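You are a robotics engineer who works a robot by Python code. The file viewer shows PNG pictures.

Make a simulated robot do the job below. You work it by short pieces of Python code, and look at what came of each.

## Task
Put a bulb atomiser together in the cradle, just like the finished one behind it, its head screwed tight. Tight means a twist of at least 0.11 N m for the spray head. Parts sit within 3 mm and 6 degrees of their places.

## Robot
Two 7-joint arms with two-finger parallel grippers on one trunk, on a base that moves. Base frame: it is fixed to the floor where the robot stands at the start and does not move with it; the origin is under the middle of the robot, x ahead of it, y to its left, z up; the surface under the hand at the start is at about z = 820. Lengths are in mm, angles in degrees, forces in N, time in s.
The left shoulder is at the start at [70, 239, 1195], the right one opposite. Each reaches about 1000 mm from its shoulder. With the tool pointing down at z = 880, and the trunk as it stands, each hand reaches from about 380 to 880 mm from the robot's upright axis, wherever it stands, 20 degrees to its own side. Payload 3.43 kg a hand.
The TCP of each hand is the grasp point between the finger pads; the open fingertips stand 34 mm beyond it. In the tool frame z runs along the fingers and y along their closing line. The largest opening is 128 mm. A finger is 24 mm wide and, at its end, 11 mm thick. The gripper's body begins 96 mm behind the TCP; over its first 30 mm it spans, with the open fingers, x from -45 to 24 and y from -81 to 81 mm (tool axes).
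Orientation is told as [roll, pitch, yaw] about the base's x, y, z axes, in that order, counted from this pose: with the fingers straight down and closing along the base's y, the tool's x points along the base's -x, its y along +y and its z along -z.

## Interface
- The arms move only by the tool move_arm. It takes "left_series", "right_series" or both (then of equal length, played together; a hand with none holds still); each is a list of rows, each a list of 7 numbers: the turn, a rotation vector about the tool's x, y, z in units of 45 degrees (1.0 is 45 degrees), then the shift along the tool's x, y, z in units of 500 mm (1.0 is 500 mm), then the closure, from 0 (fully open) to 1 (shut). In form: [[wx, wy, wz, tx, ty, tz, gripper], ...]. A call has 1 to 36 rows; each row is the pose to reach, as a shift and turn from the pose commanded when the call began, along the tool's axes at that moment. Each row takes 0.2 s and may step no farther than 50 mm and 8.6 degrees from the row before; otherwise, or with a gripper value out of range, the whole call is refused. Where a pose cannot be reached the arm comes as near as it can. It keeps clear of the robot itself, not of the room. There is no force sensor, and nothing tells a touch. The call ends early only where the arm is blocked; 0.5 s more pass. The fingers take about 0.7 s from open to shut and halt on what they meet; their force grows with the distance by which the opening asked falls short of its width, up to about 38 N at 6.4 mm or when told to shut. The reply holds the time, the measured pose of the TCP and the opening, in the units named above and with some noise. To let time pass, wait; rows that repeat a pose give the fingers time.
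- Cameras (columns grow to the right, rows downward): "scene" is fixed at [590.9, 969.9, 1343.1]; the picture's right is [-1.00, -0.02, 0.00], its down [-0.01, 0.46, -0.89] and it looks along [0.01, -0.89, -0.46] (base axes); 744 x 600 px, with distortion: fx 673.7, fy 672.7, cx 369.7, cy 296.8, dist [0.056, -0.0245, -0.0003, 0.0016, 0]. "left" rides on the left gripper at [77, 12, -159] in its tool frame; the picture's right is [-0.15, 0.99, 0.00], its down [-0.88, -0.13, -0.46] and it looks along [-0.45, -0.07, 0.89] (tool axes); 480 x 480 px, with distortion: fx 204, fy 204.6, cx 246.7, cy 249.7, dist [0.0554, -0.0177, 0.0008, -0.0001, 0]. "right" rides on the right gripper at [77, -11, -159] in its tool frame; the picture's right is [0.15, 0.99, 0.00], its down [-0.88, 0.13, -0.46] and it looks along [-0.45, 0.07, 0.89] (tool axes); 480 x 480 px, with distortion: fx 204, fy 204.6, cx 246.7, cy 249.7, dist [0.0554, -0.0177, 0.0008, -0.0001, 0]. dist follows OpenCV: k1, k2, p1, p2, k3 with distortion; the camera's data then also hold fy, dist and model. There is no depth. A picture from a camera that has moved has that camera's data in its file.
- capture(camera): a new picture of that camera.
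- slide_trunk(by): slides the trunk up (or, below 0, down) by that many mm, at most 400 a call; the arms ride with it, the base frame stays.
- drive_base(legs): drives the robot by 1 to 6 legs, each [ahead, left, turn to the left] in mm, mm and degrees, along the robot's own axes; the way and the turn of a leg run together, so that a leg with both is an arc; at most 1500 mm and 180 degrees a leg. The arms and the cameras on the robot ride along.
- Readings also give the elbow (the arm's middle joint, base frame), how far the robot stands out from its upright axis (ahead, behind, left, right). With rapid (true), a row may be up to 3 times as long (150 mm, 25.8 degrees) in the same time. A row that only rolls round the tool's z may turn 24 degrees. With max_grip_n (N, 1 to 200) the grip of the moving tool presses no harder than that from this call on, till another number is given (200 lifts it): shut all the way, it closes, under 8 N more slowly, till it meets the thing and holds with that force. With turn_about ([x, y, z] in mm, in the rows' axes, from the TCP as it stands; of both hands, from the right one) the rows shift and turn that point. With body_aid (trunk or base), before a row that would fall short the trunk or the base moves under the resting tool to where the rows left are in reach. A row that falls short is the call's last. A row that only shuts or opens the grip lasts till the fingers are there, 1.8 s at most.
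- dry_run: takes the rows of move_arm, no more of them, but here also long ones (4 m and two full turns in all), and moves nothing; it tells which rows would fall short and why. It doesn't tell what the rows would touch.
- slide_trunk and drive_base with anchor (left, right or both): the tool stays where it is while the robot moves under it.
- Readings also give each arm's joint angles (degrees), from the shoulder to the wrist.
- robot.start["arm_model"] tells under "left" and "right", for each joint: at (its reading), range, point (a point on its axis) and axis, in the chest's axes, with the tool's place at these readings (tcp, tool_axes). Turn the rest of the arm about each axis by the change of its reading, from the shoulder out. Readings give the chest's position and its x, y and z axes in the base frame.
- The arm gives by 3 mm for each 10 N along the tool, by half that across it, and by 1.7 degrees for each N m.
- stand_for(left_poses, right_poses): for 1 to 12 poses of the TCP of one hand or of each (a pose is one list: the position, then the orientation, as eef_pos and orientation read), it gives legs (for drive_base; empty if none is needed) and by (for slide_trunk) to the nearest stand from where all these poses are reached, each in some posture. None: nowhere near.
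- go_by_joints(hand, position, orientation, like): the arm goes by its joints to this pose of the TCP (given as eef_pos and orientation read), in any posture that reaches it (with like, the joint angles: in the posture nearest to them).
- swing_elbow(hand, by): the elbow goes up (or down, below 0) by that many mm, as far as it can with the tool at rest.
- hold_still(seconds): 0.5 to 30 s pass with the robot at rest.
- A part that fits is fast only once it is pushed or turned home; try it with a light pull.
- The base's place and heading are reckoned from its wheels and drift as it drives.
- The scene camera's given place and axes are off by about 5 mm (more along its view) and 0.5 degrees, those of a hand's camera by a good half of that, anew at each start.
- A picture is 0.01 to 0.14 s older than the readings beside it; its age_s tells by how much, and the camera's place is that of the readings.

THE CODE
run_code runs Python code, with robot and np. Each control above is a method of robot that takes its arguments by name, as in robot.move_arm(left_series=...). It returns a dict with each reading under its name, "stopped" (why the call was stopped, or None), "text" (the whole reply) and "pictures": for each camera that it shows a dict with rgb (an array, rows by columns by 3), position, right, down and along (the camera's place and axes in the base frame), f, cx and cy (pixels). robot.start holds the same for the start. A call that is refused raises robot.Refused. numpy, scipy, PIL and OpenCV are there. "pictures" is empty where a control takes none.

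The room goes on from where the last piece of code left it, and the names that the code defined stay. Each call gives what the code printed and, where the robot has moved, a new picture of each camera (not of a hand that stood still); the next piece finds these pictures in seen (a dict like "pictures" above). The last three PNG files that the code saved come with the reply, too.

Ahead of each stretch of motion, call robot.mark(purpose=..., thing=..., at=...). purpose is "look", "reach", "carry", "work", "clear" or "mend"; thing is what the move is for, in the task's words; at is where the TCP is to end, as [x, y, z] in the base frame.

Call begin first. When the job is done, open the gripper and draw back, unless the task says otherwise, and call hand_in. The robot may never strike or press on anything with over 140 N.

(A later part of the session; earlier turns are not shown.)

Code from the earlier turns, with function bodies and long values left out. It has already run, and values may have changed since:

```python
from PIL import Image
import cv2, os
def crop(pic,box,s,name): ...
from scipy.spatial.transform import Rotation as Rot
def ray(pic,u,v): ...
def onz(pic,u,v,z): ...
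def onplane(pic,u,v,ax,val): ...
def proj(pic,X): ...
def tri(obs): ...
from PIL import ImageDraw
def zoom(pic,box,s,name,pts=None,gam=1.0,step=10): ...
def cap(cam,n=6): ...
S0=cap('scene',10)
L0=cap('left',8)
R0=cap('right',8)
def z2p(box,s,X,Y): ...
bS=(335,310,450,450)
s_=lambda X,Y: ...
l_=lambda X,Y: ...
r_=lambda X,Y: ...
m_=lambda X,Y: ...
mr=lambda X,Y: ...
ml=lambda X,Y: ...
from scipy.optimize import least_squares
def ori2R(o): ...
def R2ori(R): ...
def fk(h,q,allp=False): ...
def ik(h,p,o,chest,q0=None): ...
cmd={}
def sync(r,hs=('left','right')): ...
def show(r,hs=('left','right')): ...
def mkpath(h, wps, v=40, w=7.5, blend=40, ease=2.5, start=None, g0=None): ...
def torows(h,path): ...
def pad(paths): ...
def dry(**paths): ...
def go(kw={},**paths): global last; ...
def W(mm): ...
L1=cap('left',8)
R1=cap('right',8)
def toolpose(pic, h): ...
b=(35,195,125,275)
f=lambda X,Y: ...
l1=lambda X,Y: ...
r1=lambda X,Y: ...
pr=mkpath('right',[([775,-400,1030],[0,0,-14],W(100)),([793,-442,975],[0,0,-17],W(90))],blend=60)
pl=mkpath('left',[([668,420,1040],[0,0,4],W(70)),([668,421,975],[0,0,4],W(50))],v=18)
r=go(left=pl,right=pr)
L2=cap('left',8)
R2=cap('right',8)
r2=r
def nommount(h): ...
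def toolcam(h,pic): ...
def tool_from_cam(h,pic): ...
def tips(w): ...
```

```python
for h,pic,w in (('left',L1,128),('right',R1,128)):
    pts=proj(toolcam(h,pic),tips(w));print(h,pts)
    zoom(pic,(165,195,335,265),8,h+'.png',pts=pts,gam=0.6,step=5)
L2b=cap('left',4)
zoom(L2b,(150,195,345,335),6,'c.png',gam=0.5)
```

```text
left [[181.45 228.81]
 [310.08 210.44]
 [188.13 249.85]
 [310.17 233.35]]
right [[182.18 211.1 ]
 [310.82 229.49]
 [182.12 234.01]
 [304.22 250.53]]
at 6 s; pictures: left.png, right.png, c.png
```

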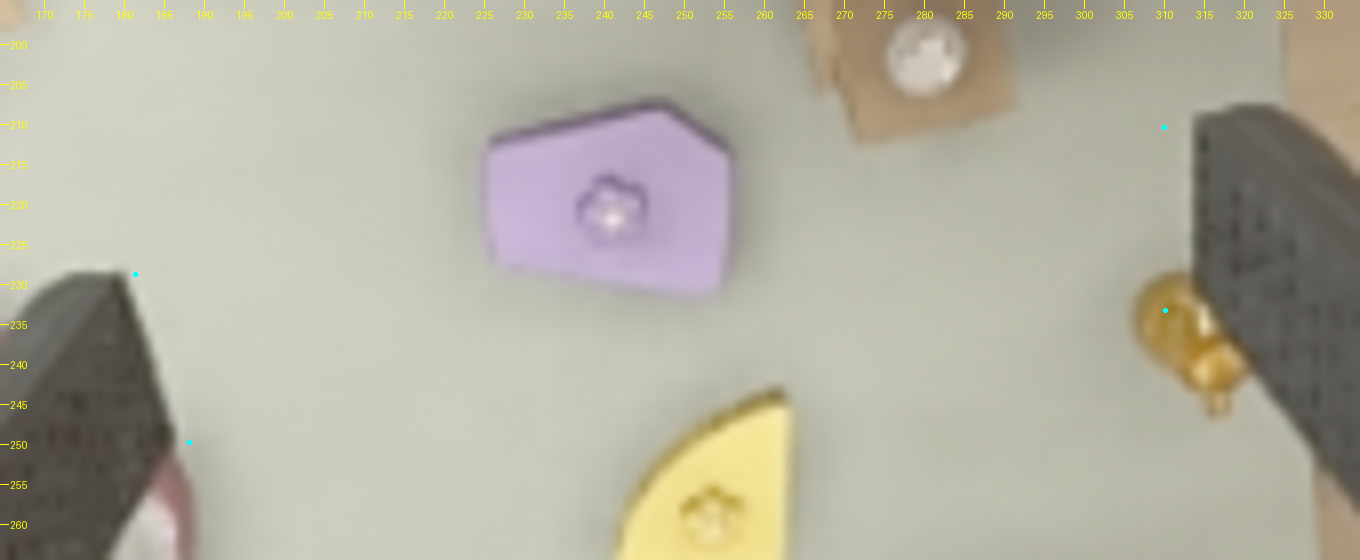

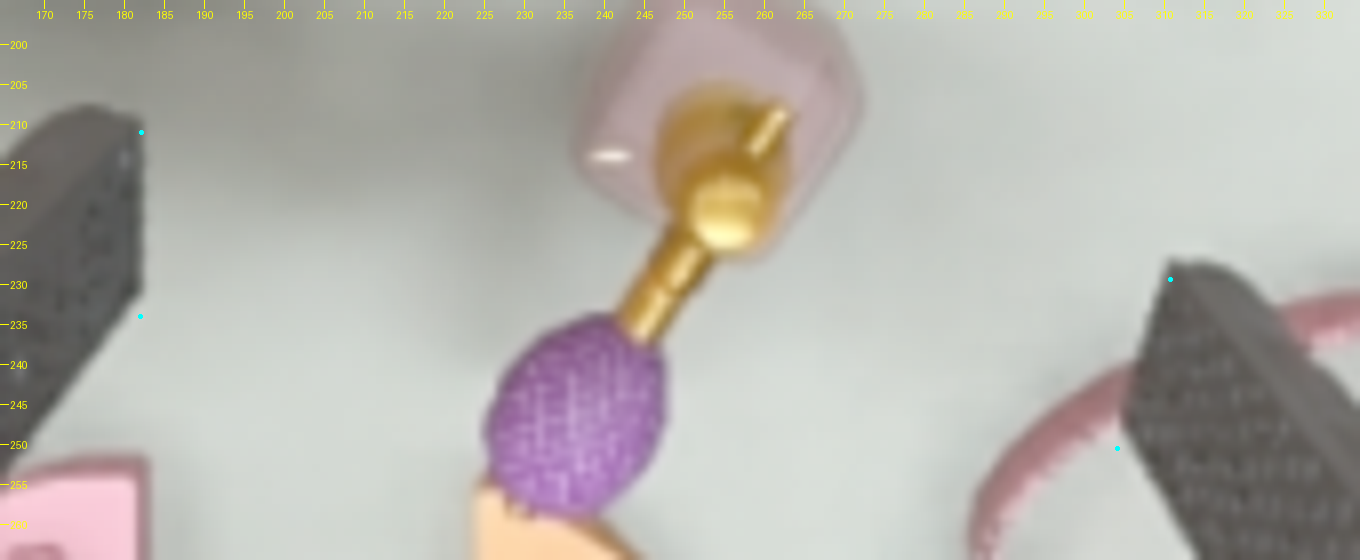

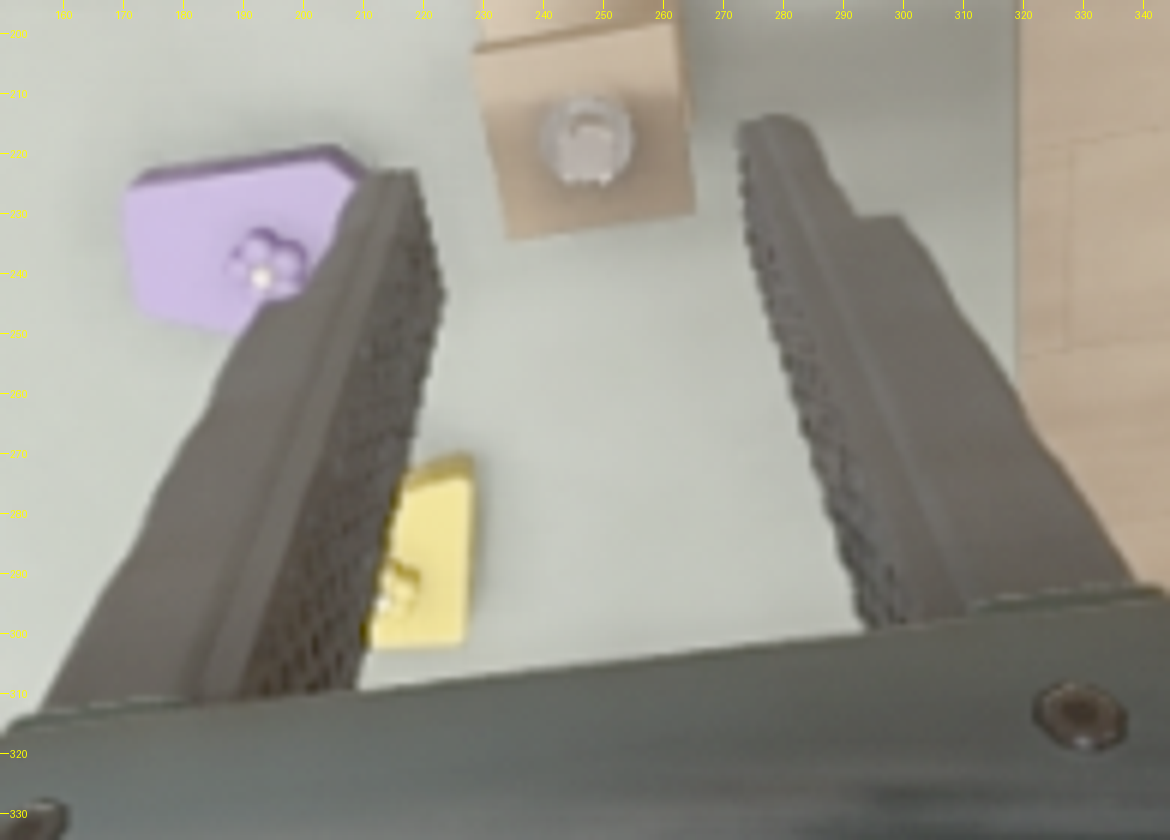

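```python
V={'S':S0,'L0':L0,'L1':L1,'L2':L2,'R0':R0,'R1':R1,'R2':R2}
guess={}
guess['wh']=tri([(L0,120.3,260.5),(R0,303,250.5),(R1,330,170)])[0]
guess['pu']=tri([(L0,249.7,279),(R0,421.5,305.7),(L2,193,240.7),(S0,272.5,425)])[0]
guess['ye']=tri([(L1,253.5,260),(S0,178,432)])[0]
guess['or']=tri([(R1,235.5,272),(S0,238,266)])[0]
guess['pk']=tri([(R2,362,228),(S0,248,234.5)])[0]
guess['gr']=tri([(R2,289,258),(S0,242,214)])[0]
guess.update(spp=np.array([607,325,822.]),smp=np.array([523,319,822.]),spm=np.array([614,223,822.]),smm=np.array([531,215,822.]))
print(guess)
def sheet(views,names,pts,name,hw=7,s=8):
    im=Image.new('RGB',(len(names)*(2*hw*s+4),len(views)*(2*hw*s+4)))
    for i,v in enumerate(views):
        for j,n in enumerate(names):
            if (v,n) not in pts: continue
            u,w=pts[v,n]
            M=np.array([[1/s,0,u-hw+.5/s],[0,1/s,w-hw+.5/s]])
            t=cv2.warpAffine(V[v]['rgb'],M,(2*hw*s,2*hw*s),flags=cv2.INTER_CUBIC|cv2.WARP_INVERSE_MAP)
            t=Image.fromarray(t);d=ImageDraw.Draw(t);c=hw*s
            d.line([c-3,c,c+3,c],fill='red');d.line([c,c-3,c,c+3],fill='red');d.text((1,1),v+' '+n,fill='blue')
            im.paste(t,(j*(2*hw*s+4),i*(2*hw*s+4)))
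    im.save(name)
pts={}
for v,pic in V.items():
    for n,X in guess.items():
        if (X-pic['position'])@pic['along']<=0: continue
        u=proj(pic,X)[0]
        if 3<u[0]<pic['rgb'].shape[1]-3 and 3<u[1]<pic['rgb'].shape[0]-3: pts[v,n]=u
sheet(list(V),list(guess),pts,'a.png',hw=8,s=8)
```

```text
{'wh': array([609.56,  16.56, 842.86]), 'pu': array([715.89, 333.67, 840.32]), 'ye': array([823.14, 348.7 , 837.79]), 'or': array([ 845.93, -122.36,  832.85]), 'pk': array([ 854.12, -270.25,  832.64]), 'gr': array([ 888.29, -384.45,  833.5 ]), 'spp': array([607., 325., 822.]), 'smp': array([523., 319., 822.]), 'spm': array([614., 223., 822.]), 'smm': array([531., 215., 822.])}
at 6 s; pictures: a.png
```

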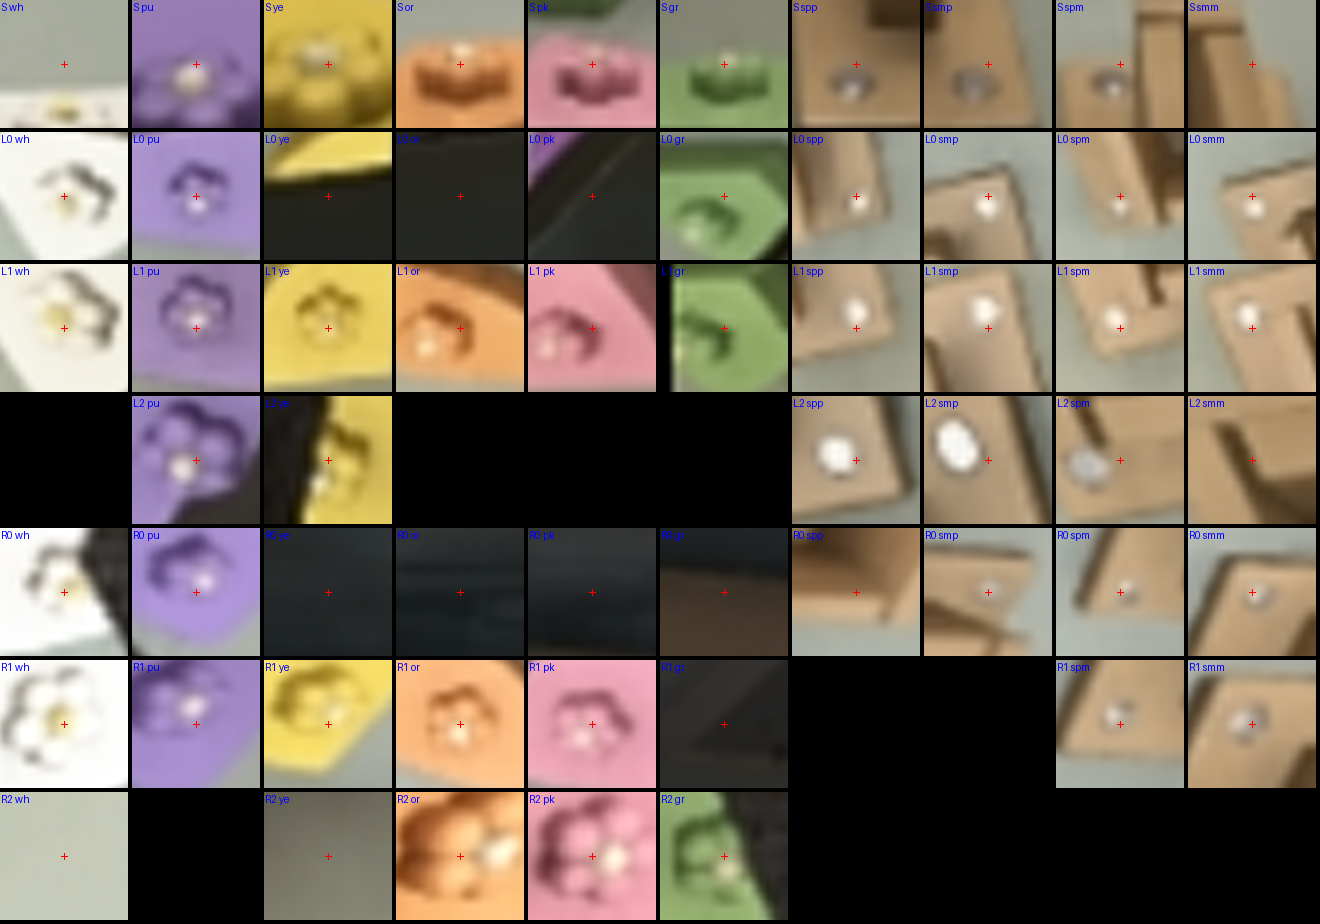

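```python
rd={'S':dict(wh=(64,113),pu=(191,78),ye=(320,53),spp=(852,85),smp=(974,85),spm=(1111,83),pk=(595,52),gr=(729,60),**{'or':(461,51)}),
'L0':dict(wh=(67,207),pu=(197,203),gr=(692,234),spp=(859,203),smp=(986,205),spm=(1120,206),smm=(1254,207)),
'L1':dict(wh=(57,317),pu=(196,320),ye=(328,326),pk=(548,346),spp=(856,312),smp=(984,310),spm=(1114,319),smm=(1248,315),**{'or':(426,346)}),
'L2':dict(pu=(183,468),spp=(837,455),smp=(957,445)),
'R0':dict(wh=(74,587),pu=(204,581),smp=(989,590),spm=(1126,592),smm=(1255,594)),
'R1':dict(wh=(58,719),pu=(193,706),ye=(336,713),pk=(582,737),spm=(1115,715),smm=(1246,721),**{'or':(459,733)}),
'R2':dict(pk=(614,858),gr=(728,869),**{'or':(499,852)})}
OBS={}
for i,v in enumerate(V):
    for j,n in enumerate(guess):
        if n in rd[v]: OBS[v,n]=pts[v,n]+(np.array(rd[v][n])-[132*j+64,132*i+64])/8
def add(v,box,s,**k):
    for n,p in k.items(): OBS[v,n]=np.array(z2p(box,s,*p))
add('S',(270,415),10,tpm=(150,143),tmm=(527,133),tpp=(131,399),tmp=(528,383),bmm=(588,617),bmp=(590,947))
add('L2',(170,160),7,tmm=(413,306),tmp=(648,270),tpm=(452,526),tpp=(673,494),bmm=(408,203),bmp=(644,162))
add('L0',(260,235),14,tmm=(203,420),tmp=(445,372),tpm=(248,620),tpp=(478,570),bmm=(128,212),bmp=(393,152))
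add('L1',(110,110),6,tmm=(951,500),tmp=(1074,472),tpm=(974,619),tpp=(1096,592),bmm=(919,456),bmp=(1054,421))
add('R0',(330,200),7,bmm=(877,567),bmp=(1028,572))
# cradle plate top corners
add('S',bS,8,cpp=(189,1042),cmp=(852,1020),cpm=(155,587))
add('L2',(50,65),8,cmp=(843,88),cpp=(1060,827),cpm=(403,943),cmm=(62,243))
add('L1',(110,110),6,cmp=(666,68),cpp=(747,392),cpm=(438,472),cmm=(321,165))
add('R0',(330,200),7,cmm=(515,153),cmp=(937,174),cpm=(397,444))
add('R1',(210,120),4.5,cmm=(1095,46),cpm=(978,322))
FING={'left':[(128,1,-1,(179.9,228.5)),(128,1,1,(313.7,209.0)),(128,-1,-1,(186.3,249.0)),(128,-1,1,(313.6,231.5)),(50,1,-1,(218.7,222.8)),(50,1,1,(272.3,214.8)),(50,-1,-1,(223.7,243.8))],
'right':[(128,1,-1,(182.2,209.3)),(128,1,1,(310.6,226.8)),(128,-1,-1,(182.4,231.3)),(128,-1,1,(304.3,247)),(89.6,1,-1,(202.2,211.8)),(89.6,1,1,(291.8,224.7)),(89.6,-1,-1,(201.3,233.5)),(89.6,-1,1,(287,244.5))]}
HV={'L0':('left',robot.start),'L1':('left',None),'L2':('left',r2),'R0':('right',robot.start),'R1':('right',None),'R2':('right',r2)}
rd1={'left_eef_pos':[635.5,359.4,1139.8],'left_orientation':[-0.1,0.3,-0.3],'right_eef_pos':[667.9,-122.0,1068.0],'right_orientation':[-0.1,0.2,-0.3]}
HV['L1']=('left',rd1);HV['R1']=('right',rd1)
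def prior(v):
    h,r=HV[v];p,R=tool_from_cam(h,V[v]);return 0.7*p+0.3*np.array(r[h+'_eef_pos']),R
def mk(pic,pos,M):
    q=dict(pic);q.update(position=pos,right=M[:,0],down=M[:,1],along=M[:,2]);return q
rv=lambda d:Rot.from_rotvec(np.radians(d)).as_matrix()
def fastproj(pic,X):
    c=(np.atleast_2d(X)-pic['position'])@np.array([pic['right'],pic['down'],pic['along']]).T
    x=c[:,0]/c[:,2];y=c[:,1]/c[:,2];r2_=x*x+y*y;k1,k2,p1,p2,k3=pic['dist'];k=1+k1*r2_+k2*r2_**2
    return np.c_[pic['f']*(x*k+2*p1*x*y+p2*(r2_+2*x*x))+pic['cx'],pic['fy']*(y*k+p1*(r2_+2*y*y)+2*p2*x*y)+pic['cy']]
TOBS=[]  # (hand view, scene pixel, tool point) ties
def BA(verbose=True):
    global C,MOUNT,PT,TP,FP
    names=sorted({n for v,n in OBS if sum((w,n) in OBS for w in V)>1});hv=list(HV)
    X0=[tri([(V[v],*OBS[v,n]) for v in V if (v,n) in OBS])[0] for n in names]
    pri={v:prior(v) for v in hv}
    byv={v:[i for i,n in enumerate(names) if (v,n) in OBS] for v in V}
    ob={v:np.array([OBS[v,names[i]] for i in byv[v]]) for v in V}
    def build(x):
        mo={}
        for k,h in enumerate(('left','right')):
            t,M=nommount(h);mo[h]=(t+M@x[6*k:6*k+3],M@rv(x[6*k+3:6*k+6]))
        Ms=Rot.from_matrix(np.array([S0['right'],S0['down'],S0['along']]).T).as_matrix()
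        c={'S':mk(S0,S0['position']+Ms@x[12:15],Ms@rv(x[15:18]))};tp={}
        for k,v in enumerate(hv):
            p,R=pri[v];d=x[24+6*k:30+6*k];p=p+d[:3];R=rv(d[3:])@R
            if v in('L0','R0'): Z=rv([0,0,x[20]]);p=Z@p+[x[18],x[19],0];R=Z@R
            t,M=mo[HV[v][0]];c[v]=mk(V[v],p+R@t,R@M);tp[v]=(p,R)
        return c,mo,tp,x[24+6*len(hv):].reshape(-1,3)
    sig=np.r_[[2,2,4,.3,.3,.3]*2,[4,4,7,.5,.5,.5],[2,2,.2],[1.5,1,1.5],[.5,.5,.5,.08,.08,.08]*len(hv)]
    def f(x):
        c,mo,tp,X=build(x);r=[x[:len(sig)]/sig]
        for v in V:
            if byv[v]: r.append(((fastproj(c[v],X[byv[v]])-ob[v])/0.35).ravel())
        for h in FING:
            q=mk(L0,*mo[h])
            r.append(((fastproj(q,np.array([[sx*(12+x[22]),sy*(w+x[21])/2,34+x[23]] for w,sx,sy,_ in FING[h]]))-np.array([a[3] for a in FING[h]]))/0.5).ravel())
        for v,uv,tpt,sg in TOBS:
            p,R=tp[v];r.append((fastproj(c['S'],p+R@np.array(tpt))[0]-uv)/np.array(sg))
        return np.concatenate(r)
    s=least_squares(f,np.r_[np.zeros(len(sig)),np.ravel(X0)],loss='soft_l1',f_scale=2)
    C,MOUNT,TP,X=build(s.x);PT=dict(zip(names,X));FP=s.x[21:24]
    print('rms',np.sqrt(np.mean(s.fun**2)),'L',s.x[:6],'R',s.x[6:12],'S',s.x[12:18],'odo',s.x[18:21],'fing',FP)
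    if verbose:
        for k,v in enumerate(hv): print(v,s.x[24+6*k:30+6*k],TP[v][0],R2ori(TP[v][1]))
        for n in names: print(n,PT[n],[(v,round(float(np.linalg.norm(fastproj(C[v],PT[n])[0]-OBS[v,n])),1)) for v in V if (v,n) in OBS])
BA()
```

```text
rms 0.48614905590907775 L [-1.18 -0.46  5.47 -0.3   0.09  0.14] R [ 0.14  2.57 -3.31 -0.14 -0.08  0.3 ] S [ 0.5   0.91  3.21  0.48 -0.12 -0.3 ] odo [-1.56 -0.07 -0.06] fing [ 1.68 -0.49  0.07]
L0 [-0.21  0.24  0.02  0.05  0.03 -0.03] [ 471.47  361.44 1140.54] [-0.02  0.05 -0.06]
L1 [ 0.48 -0.38  0.02 -0.07 -0.07  0.03] [ 635.01  359.33 1139.62] [-0.11  0.23 -0.3 ]
L2 [-0.26  0.12 -0.05  0.02  0.01 -0.01] [665.94 419.44 975.55] [-0.02  0.12  4.06]
R0 [ 0.12 -0.25 -0.08 -0.04 -0.   -0.02] [ 506.74 -119.58 1068.03] [-0.06  0.1  -0.08]
R1 [-0.03  0.23  0.12  0.04 -0.    0.  ] [ 667.69 -122.13 1067.48] [-0.09  0.22 -0.33]
R2 [-0.06  0.02 -0.01  0.    0.    0.  ] [ 791.21 -441.88  975.5 ] [  0.09   0.07 -17.12]
bmm [646.92 393.1  822.58] [('S', 0.5), ('L0', 0.3), ('L1', 0.4), ('L2', 0.1), ('R0', 0.5)]
bmp [642.56 442.66 822.77] [('S', 0.1), ('L0', 0.2), ('L1', 0.4), ('L2', 0.1), ('R0', 0.1)]
cmm [526.79 207.08 823.88] [('L1', 0.4), ('L2', 0.1), ('R0', 0.1), ('R1', 0.1)]
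cmp [517.13 326.35 825.64] [('S', 0.1), ('L1', 0.2), ('L2', 0.3), ('R0', 0.3)]
cpm [625.55 216.42 825.75] [('S', 0.1), ('L1', 0.2), ('L2', 0.0), ('R0', 0.6), ('R1', 0.3)]
cpp [615.15 334.11 825.74] [('S', 0.3), ('L1', 0.3), ('L2', 0.5)]
gr [ 889.82 -385.37  844.55] [('S', 0.2), ('L0', 0.1), ('R2', 0.1)]
or [ 846.73 -122.61  844.45] [('S', 0.0), ('L1', 0.1), ('R1', 0.1), ('R2', 0.1)]
pk [ 854.68 -270.27  844.81] [('S', 0.3), ('L1', 0.2), ('R1', 0.1), ('R2', 0.1)]
pu [716.14 332.86 844.37] [('S', 0.1), ('L0', 0.2), ('L1', 0.1), ('L2', 0.0), ('R0', 0.1), ('R1', 0.1)]
smm [534.17 216.32 825.63] [('L0', 0.1), ('L1', 0.1), ('R0', 0.3), ('R1', 0.2)]
smp [525.89 318.2  826.4 ] [('S', 0.2), ('L0', 0.2), ('L1', 0.1), ('L2', 0.0), ('R0', 0.1)]
spm [616.13 223.13 826.51] [('S', 0.1), ('L0', 0.3), ('L1', 0.1), ('R0', 0.2), ('R1', 0.2)]
spp [608.   324.84 826.4 ] [('S', 0.1), ('L0', 0.1), ('L1', 0.1), ('L2', 0.2)]
tmm [650.42 398.72 893.17] [('S', 0.3), ('L0', 0.3), ('L1', 0.5), ('L2', 0.4)]
tmp [647.35 438.1  893.14] [('S', 0.0), ('L0', 0.2), ('L1', 0.3), ('L2', 0.3)]
tpm [690.04 401.65 893.69] [('S', 0.1), ('L0', 0.3), ('L1', 0.2), ('L2', 0.2)]
tpp [686.79 441.49 893.35] [('S', 0.2), ('L0', 0.1), ('L1', 0.5), ('L2', 0.4)]
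wh [611.47  18.59 842.4 ] [('S', 0.3), ('L0', 0.5), ('L1', 0.3), ('R0', 0.3), ('R1', 0.2)]
ye [822.78 347.35 845.19] [('S', 0.2), ('L1', 0.3), ('R1', 0.0)]
at 6 s; pictures: none, as the robot has not moved
```

```python
def circ(c,r,n=24,ax=None):
    t=np.linspace(0,2*np.pi,n,endpoint=False)
    if ax is None: return np.array(c)+r*np.c_[np.cos(t),np.sin(t),0*t]
    ax=np.array(ax,float);ax/=np.linalg.norm(ax);a=np.cross(ax,[0,0,1.]);a/=np.linalg.norm(a);b=np.cross(ax,a)
    return np.array(c)+r*(np.outer(np.cos(t),a)+np.outer(np.sin(t),b))
def rsq(c,a,yaw,r=6,n=5):
    o=[]
    for k,(sx,sy) in enumerate([(1,1),(-1,1),(-1,-1),(1,-1)]):
        for t in np.linspace(k*np.pi/2,(k+1)*np.pi/2,n): o.append([sx*(a/2-r)+r*np.cos(t),sy*(a/2-r)+r*np.sin(t),0])
    return np.array(c)+np.array(o)@rv([0,0,yaw]).T
def over(pic,box,s,loops,name=None,gam=1.0,step=10,col='cyan'):
    im=zoom(pic,box,s,None,gam=gam,step=step);d=ImageDraw.Draw(im)
    for l in loops:
        p=(fastproj(pic,np.array(l,float))-box[:2]+.5)*s
        if len(p)==1: d.ellipse([p[0,0]-2,p[0,1]-2,p[0,0]+2,p[0,1]+2],fill=col)
        else: d.line([tuple(a) for a in p]+[tuple(p[0])],fill=col)
    if name: im.save(name)
    return im
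def hcat(ims,name):
    o=Image.new('RGB',(sum(i.width for i in ims),max(i.height for i in ims)));x=0
    for i in ims: o.paste(i,(x,0));x+=i.width
    o.save(name)
print('neck top',tri([(C['R2'],245.4,218.6),(C['S'],289.7,179.7),(C['R1'],53.5,243)]))
print('cap top',tri([(C['L2'],247.1,220.2),(C['S'],302.4,432),(C['L0'],284.3,272.3)]))
print('flange',tri([(C['L2'],247,217.8),(C['S'],302.6,438.3),(C['L0'],283.8,270.6)]))
def bottle(x,y,z,yaw,a=50,hb=55,ht=78,rn=10):
    return [rsq([x,y,z],a,yaw),rsq([x,y,z+hb],a,yaw),circ([x,y,z+ht],rn),circ([x,y,z+ht],6.5),circ([x,y,z+ht-14],rn)]
B=bottle(792,-442,820,-17)
hcat([over(C['R2'],(215,175,275,240),8,B),over(C['R1'],(40,200,105,265),8,B),over(C['S'],(265,170,315,230),8,B)],'a.png')
CR=np.array([571.05,270.6,826]);CY=4.63
K=[rsq(CR,52,CY,0.1),rsq(CR+[0,0,26],60,CY,0.1),rsq(CR+[0,0,26],76,CY,0.1)]
hcat([over(C['L2'],(50,65,200,195),5,K),over(C['S'],(345,360,450,450),7,K)],'b.png')
```

```text
neck top (array([ 791.88, -442.97,  900.03]), [1.6, 0.8, 1.2])
cap top (array([668.79, 419.08, 903.28]), [0.4, 0.3, 0.6])
flange (array([668.88, 419.13, 895.44]), [0.2, 0.2, 0.2])
at 6 s; pictures: a.png, b.png
```

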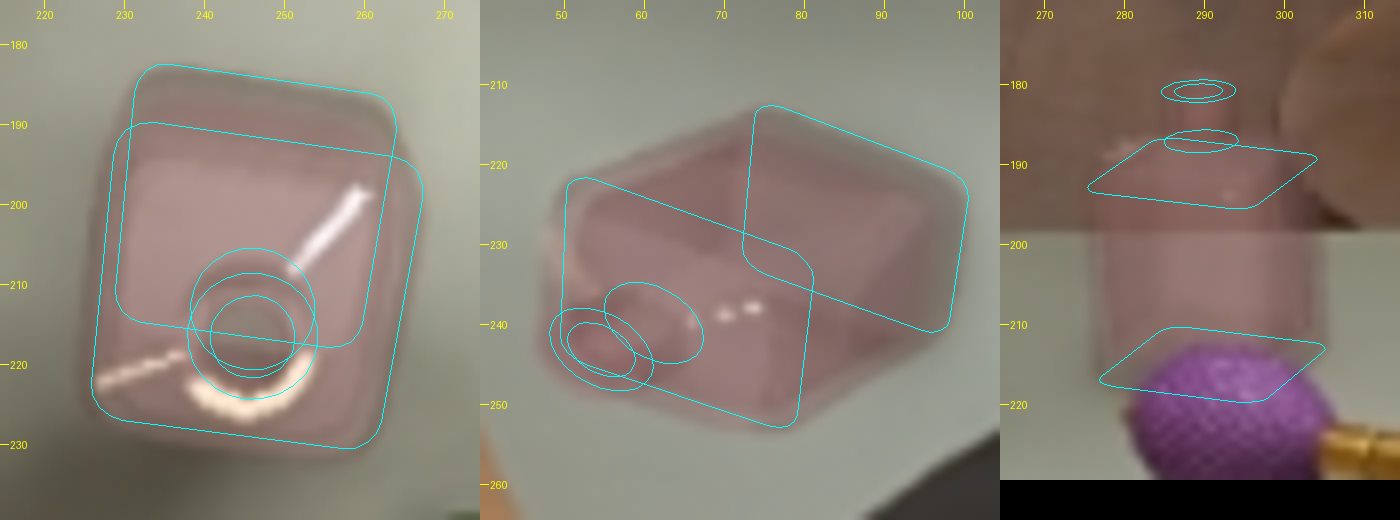

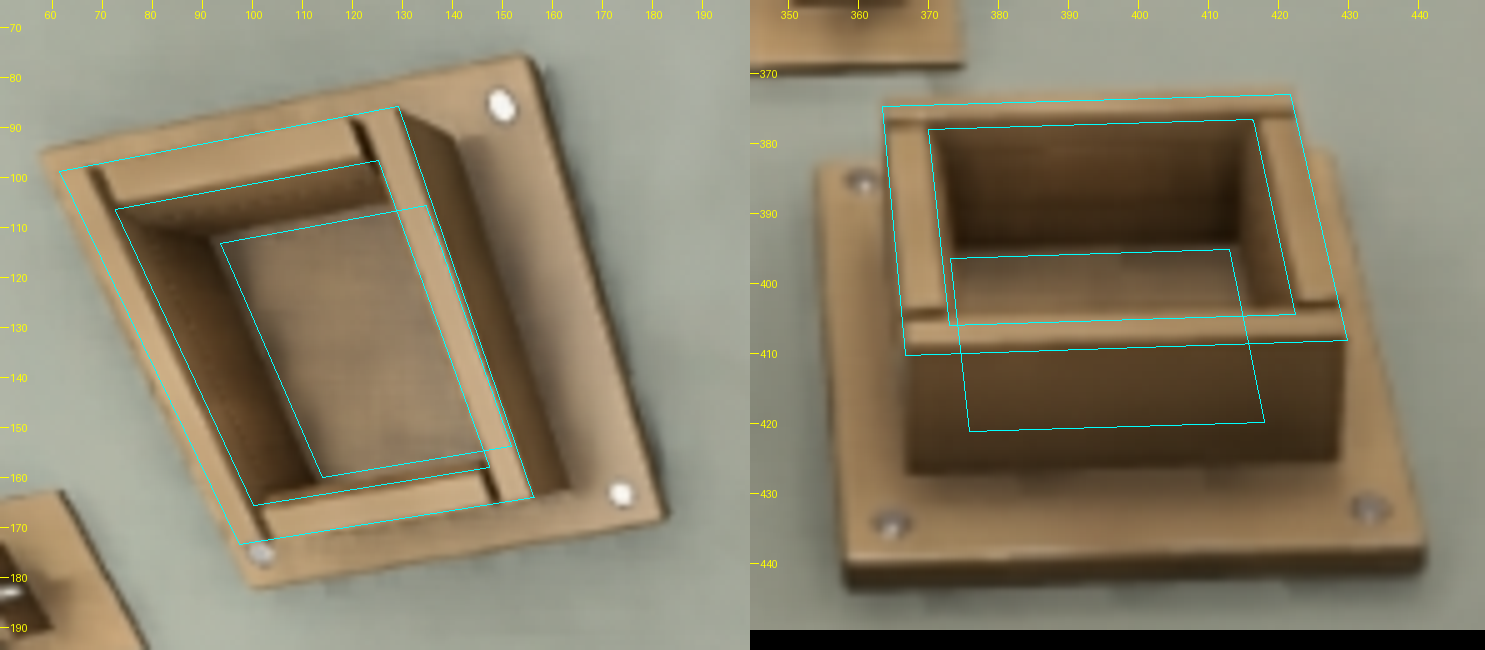

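```python
cmd['left']=TP['L2'];cmd['right']=TP['R2']
pr=mkpath('right',[([793,-443,945],[0,0,-17],W(84)),([793,-443,887],[0,0,-17],W(76))],v=22,blend=15)
pl=mkpath('left',[([668.8,419.1,955],[0,0,4.6],W(36)),([668.8,419.1,931.5],[0,0,4.6],W(28))],v=11,blend=8)
robot.mark(purpose='reach',thing='bottle and dip tube',at=[793,-443,887])
r=go(left=pl,right=pr)
def view(name,h,r,n=6):
    V[name]=cap(h,n);HV[name]=(h,{k:v for k,v in r.items() if k!='pictures'})
    p,R=prior(name);t,M=MOUNT[h];C[name]=mk(V[name],p+R@t,R@M);TP[name]=(p,R)
    print(name,'tool',p,R2ori(R),'cmd diff',p-cmd[h][0]);return C[name]
def scene(n=6):
    q=dict(C['S']);q['rgb']=cap('scene',n)['rgb'];return q
def fingers(p,R,w):
    o=[]
    for s in(-1,1):
        o.append(p+np.array([[12,s*w/2,34],[-12,s*w/2,34],[-12,s*(w/2+11),34],[12,s*(w/2+11),34]])@R.T)
    return o
L3=view('L3','left',r);R3=view('R3','right',r);S3=scene()
T=[circ([668.8,419.1,903.3],5.5),circ([668.8,419.1,895.3],9)]
hcat([over(L3,(205,195,290,275),8,T+fingers(*TP['L3'],29.5),gam=.7),over(S3,(270,400,340,480),8,T+fingers(*TP['L3'],29.5),gam=.7)],'a.png')
over(R3,(180,170,320,310),6,bottle(793,-443,820,-17,51.5,57,81),'b.png')
```

```text
t 8.3 stopped None chest [163.5, -0.2, 1194.2]
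left [668.5, 419.8, 932.5] [0.1, 0.0, 4.3] w 28.5 q [-44.7, 124.6, 22.3, 115.4, 102.4, -55.7, 46.3] | cmd [668.8 419.1 931.5] [0.  0.  4.6]
right [792.0, -443.4, 887.2] [0.2, 0.0, -17.1] w 76.2 q [84.7, 57.2, -92.4, 87.4, -92.6, 82.7, -132.8] | cmd [ 793. -443.  887.] [  0.   0. -17.]
L3 tool [668.86 419.91 931.74] [0.03 0.06 4.42] cmd diff [0.06 0.81 0.24]
R3 tool [ 792.31 -443.23  886.5 ] [  0.13  -0.05 -17.21] cmd diff [-0.69 -0.23 -0.5 ]
at 8 s; pictures: scene, right, left, a.png, b.png
```

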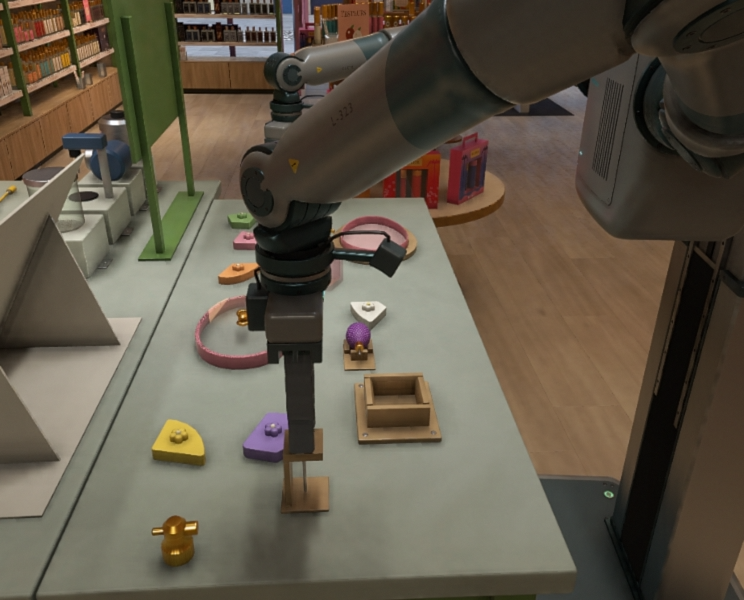

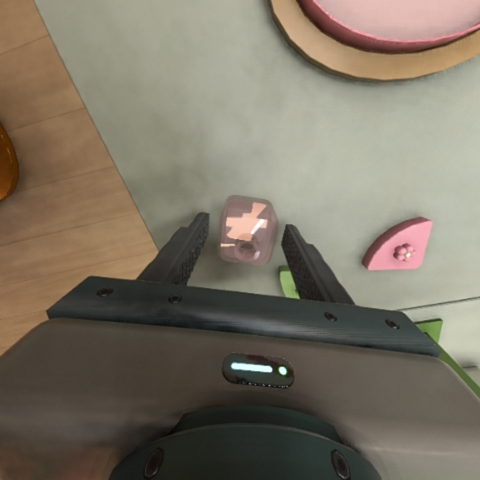

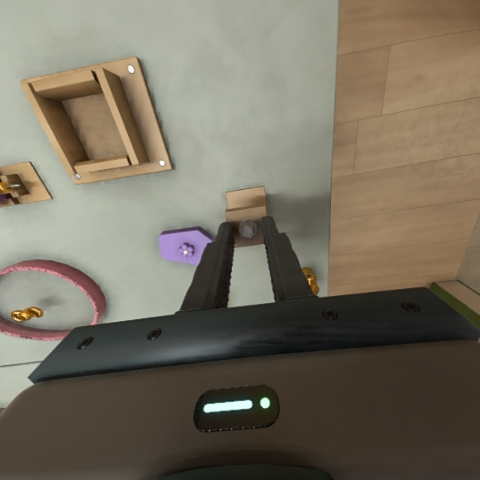

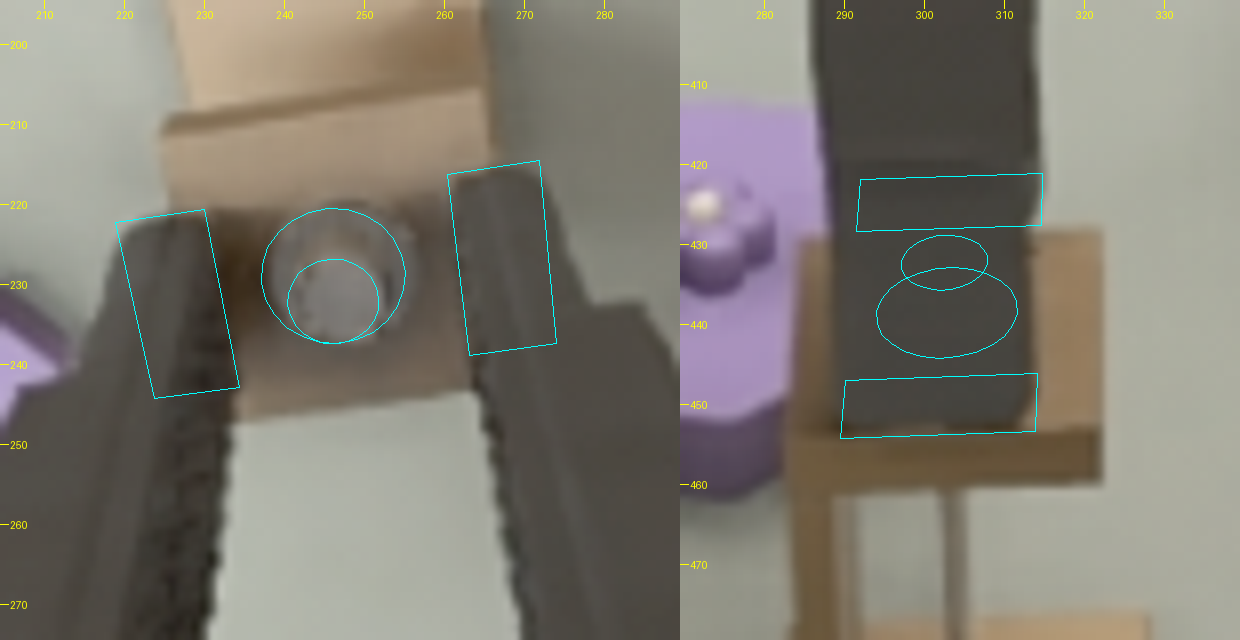

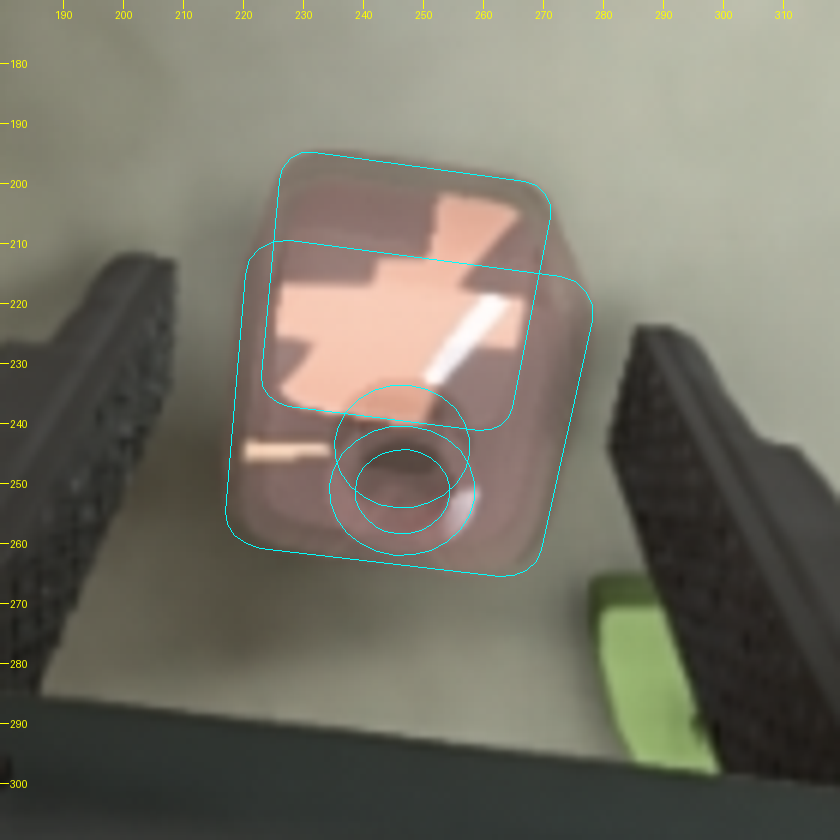

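```python
def hold(h,g,n=1): return [(cmd[h][0],cmd[h][1],g)]*n
robot.mark(purpose='reach',thing='bottle and dip tube',at=[793,-443,887])
r=go(kw=dict(max_grip_n=22),left=hold('left',1.0),right=hold('right',1.0))
L4=view('L4','left',r);R4=view('R4','right',r);S4=scene()
hcat([over(L4,(205,195,290,275),8,T+fingers(*TP['L4'],11),gam=.7),over(S4,(270,400,340,480),8,T+fingers(*TP['L4'],11),gam=.7)],'a.png')
over(R4,(180,170,320,310),6,bottle(793,-443,820,-17,51.5,57,81),'b.png')
```

```text
t 9.7 stopped None chest [163.5, -0.1, 1194.2]
left [667.8, 420.2, 933.6] [0.0, -0.2, 4.5] w 10.8 q [-44.6, 124.6, 22.3, 115.5, 102.3, -55.7, 46.3] | cmd [668.8 419.1 931.5] [0.  0.  4.6]
right [792.1, -443.1, 887.4] [-0.2, 0.0, -17.2] w 53.8 q [84.7, 57.0, -92.5, 87.3, -92.8, 83.0, -132.6] | cmd [ 793. -443.  887.] [  0.   0. -17.]
L4 tool [668.7  420.56 933.59] [ 0.07 -0.07  4.5 ] cmd diff [-0.1   1.46  2.09]
R4 tool [ 792.9  -443.27  886.85] [ -0.21  -0.04 -17.13] cmd diff [-0.1  -0.27 -0.15]
at 10 s; pictures: scene, right, left, a.png, b.png
```

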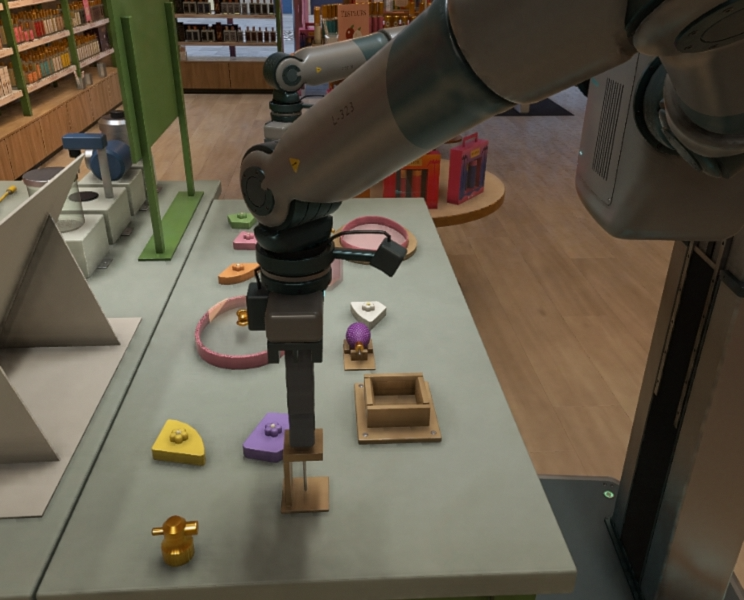

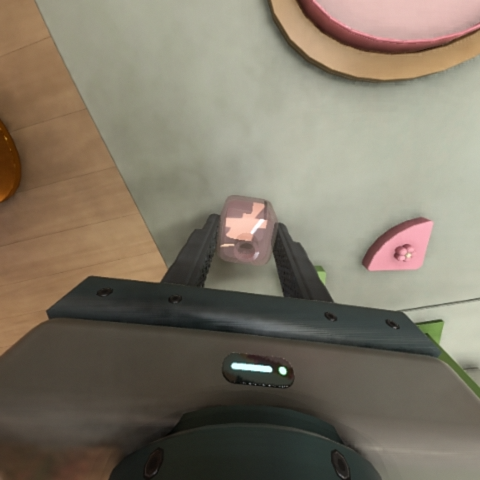

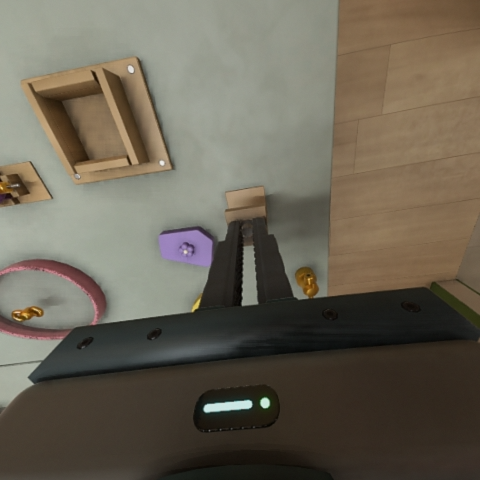

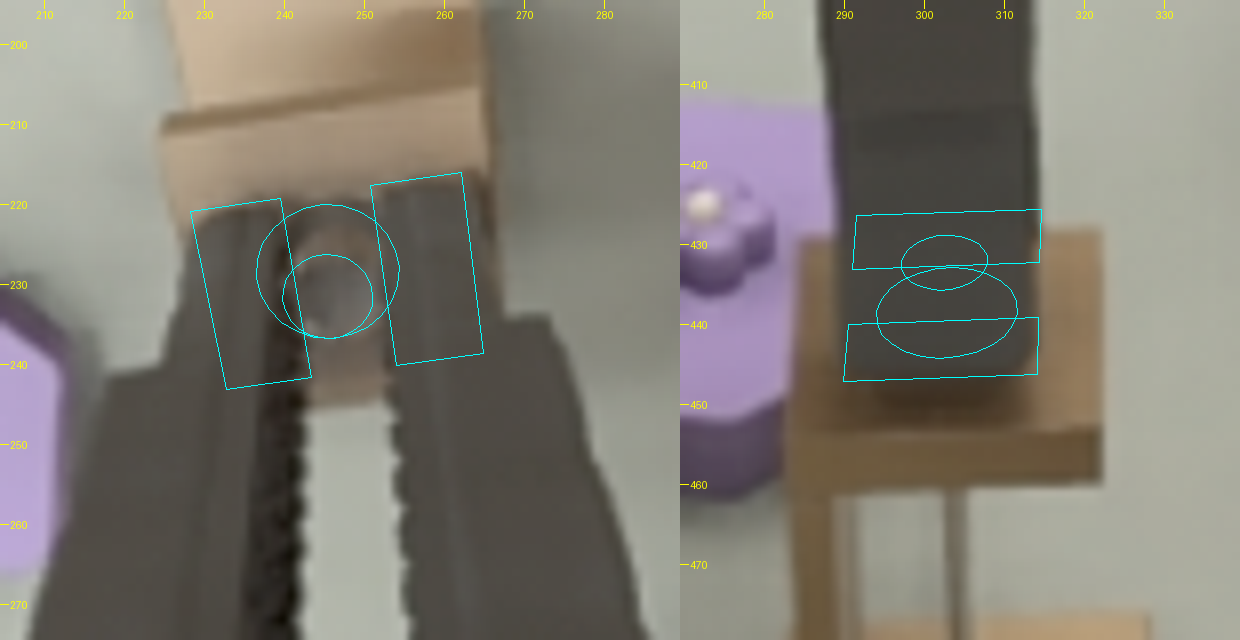

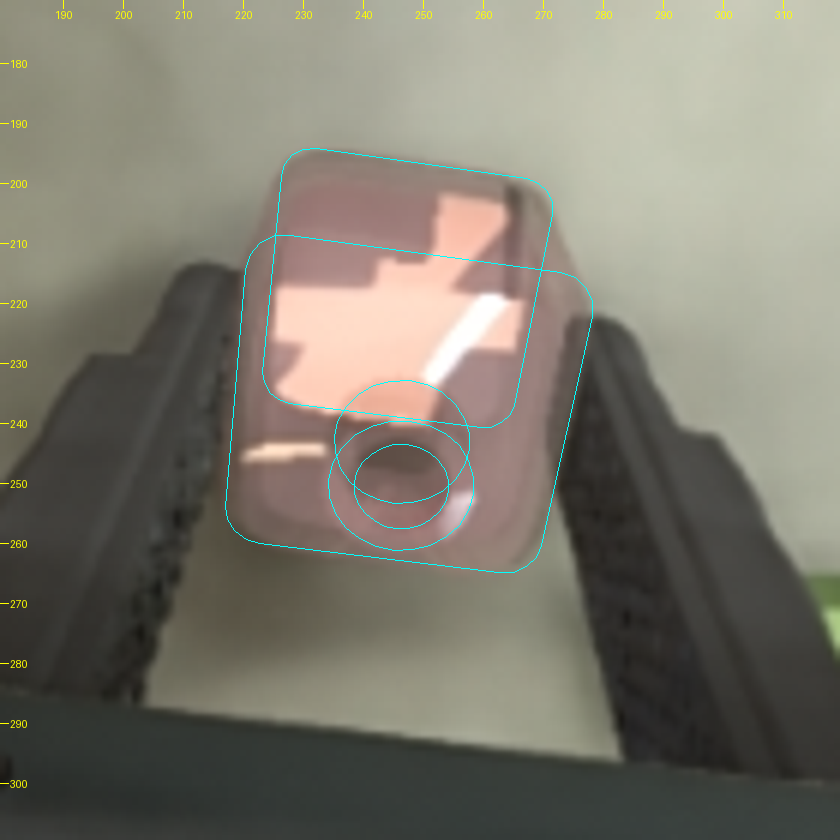

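```python
pr=mkpath('right',[([790,-440,975],[0,0,-17],1),([615,-230,1015],[0,0,-8],1),([575,150,1000],[0,0,2],1),([571,270.6,975],[0,0,4.6],1),([571,270.6,935],[0,0,4.6],1)],v=42,blend=55,ease=3)
pl=mkpath('left',[([668.8,419.1,1020],[0,0,4.6],1),([685,450,1040],[0,0,4.6],1)],v=12,blend=10)
print(len(pl),len(pr));dry(left=pl,right=pr)
robot.mark(purpose='carry',thing='bottle',at=[571,270.6,935])
r=go(left=pl,right=pr)
L5=view('L5','left',r);R5=view('R5','right',r);S5=scene()
K=[rsq(CR,55,CY,0.1),rsq(CR+[0,0,27.5],61,CY,0.1),rsq(CR+[0,0,27.5],76,CY,0.1)]
B=bottle(571,270.6,868,4.6,52.5,57,81)
hcat([over(R5,(190,165,310,285),6,K+B),over(S5,(345,300,450,450),5,K+B)],'a.png')
hcat([zoom(L5,(205,185,290,275),8,None,gam=.7),zoom(S5,(230,280,340,470),4,None,gam=.7)],'b.png')
```

```text
14 25
25 every row is in reach
t 16.1 stopped None chest [162.5, 3.7, 1194.9]
left [684.3, 451.0, 1040.9] [-0.1, -0.2, 4.5] w 10.8 q [-33.0, 123.2, 24.2, 109.3, 112.7, -69.3, 36.3] | cmd [ 685.  450. 1040.] [0.  0.  4.6]
right [569.3, 269.6, 933.8] [-0.1, -0.2, 4.8] w 53.8 q [91.0, -19.8, -94.3, 85.8, -89.1, 85.4, -79.6] | cmd [571.  270.6 935. ] [0.  0.  4.6]
L5 tool [ 684.73  450.71 1040.9 ] [-0.05 -0.14  4.5 ] cmd diff [-0.27  0.71  0.9 ]
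R5 tool [569.07 270.01 933.82] [-0.16 -0.26  4.82] cmd diff [-1.93 -0.59 -1.18]
at 16 s; pictures: scene, right, left, a.png, b.png
```

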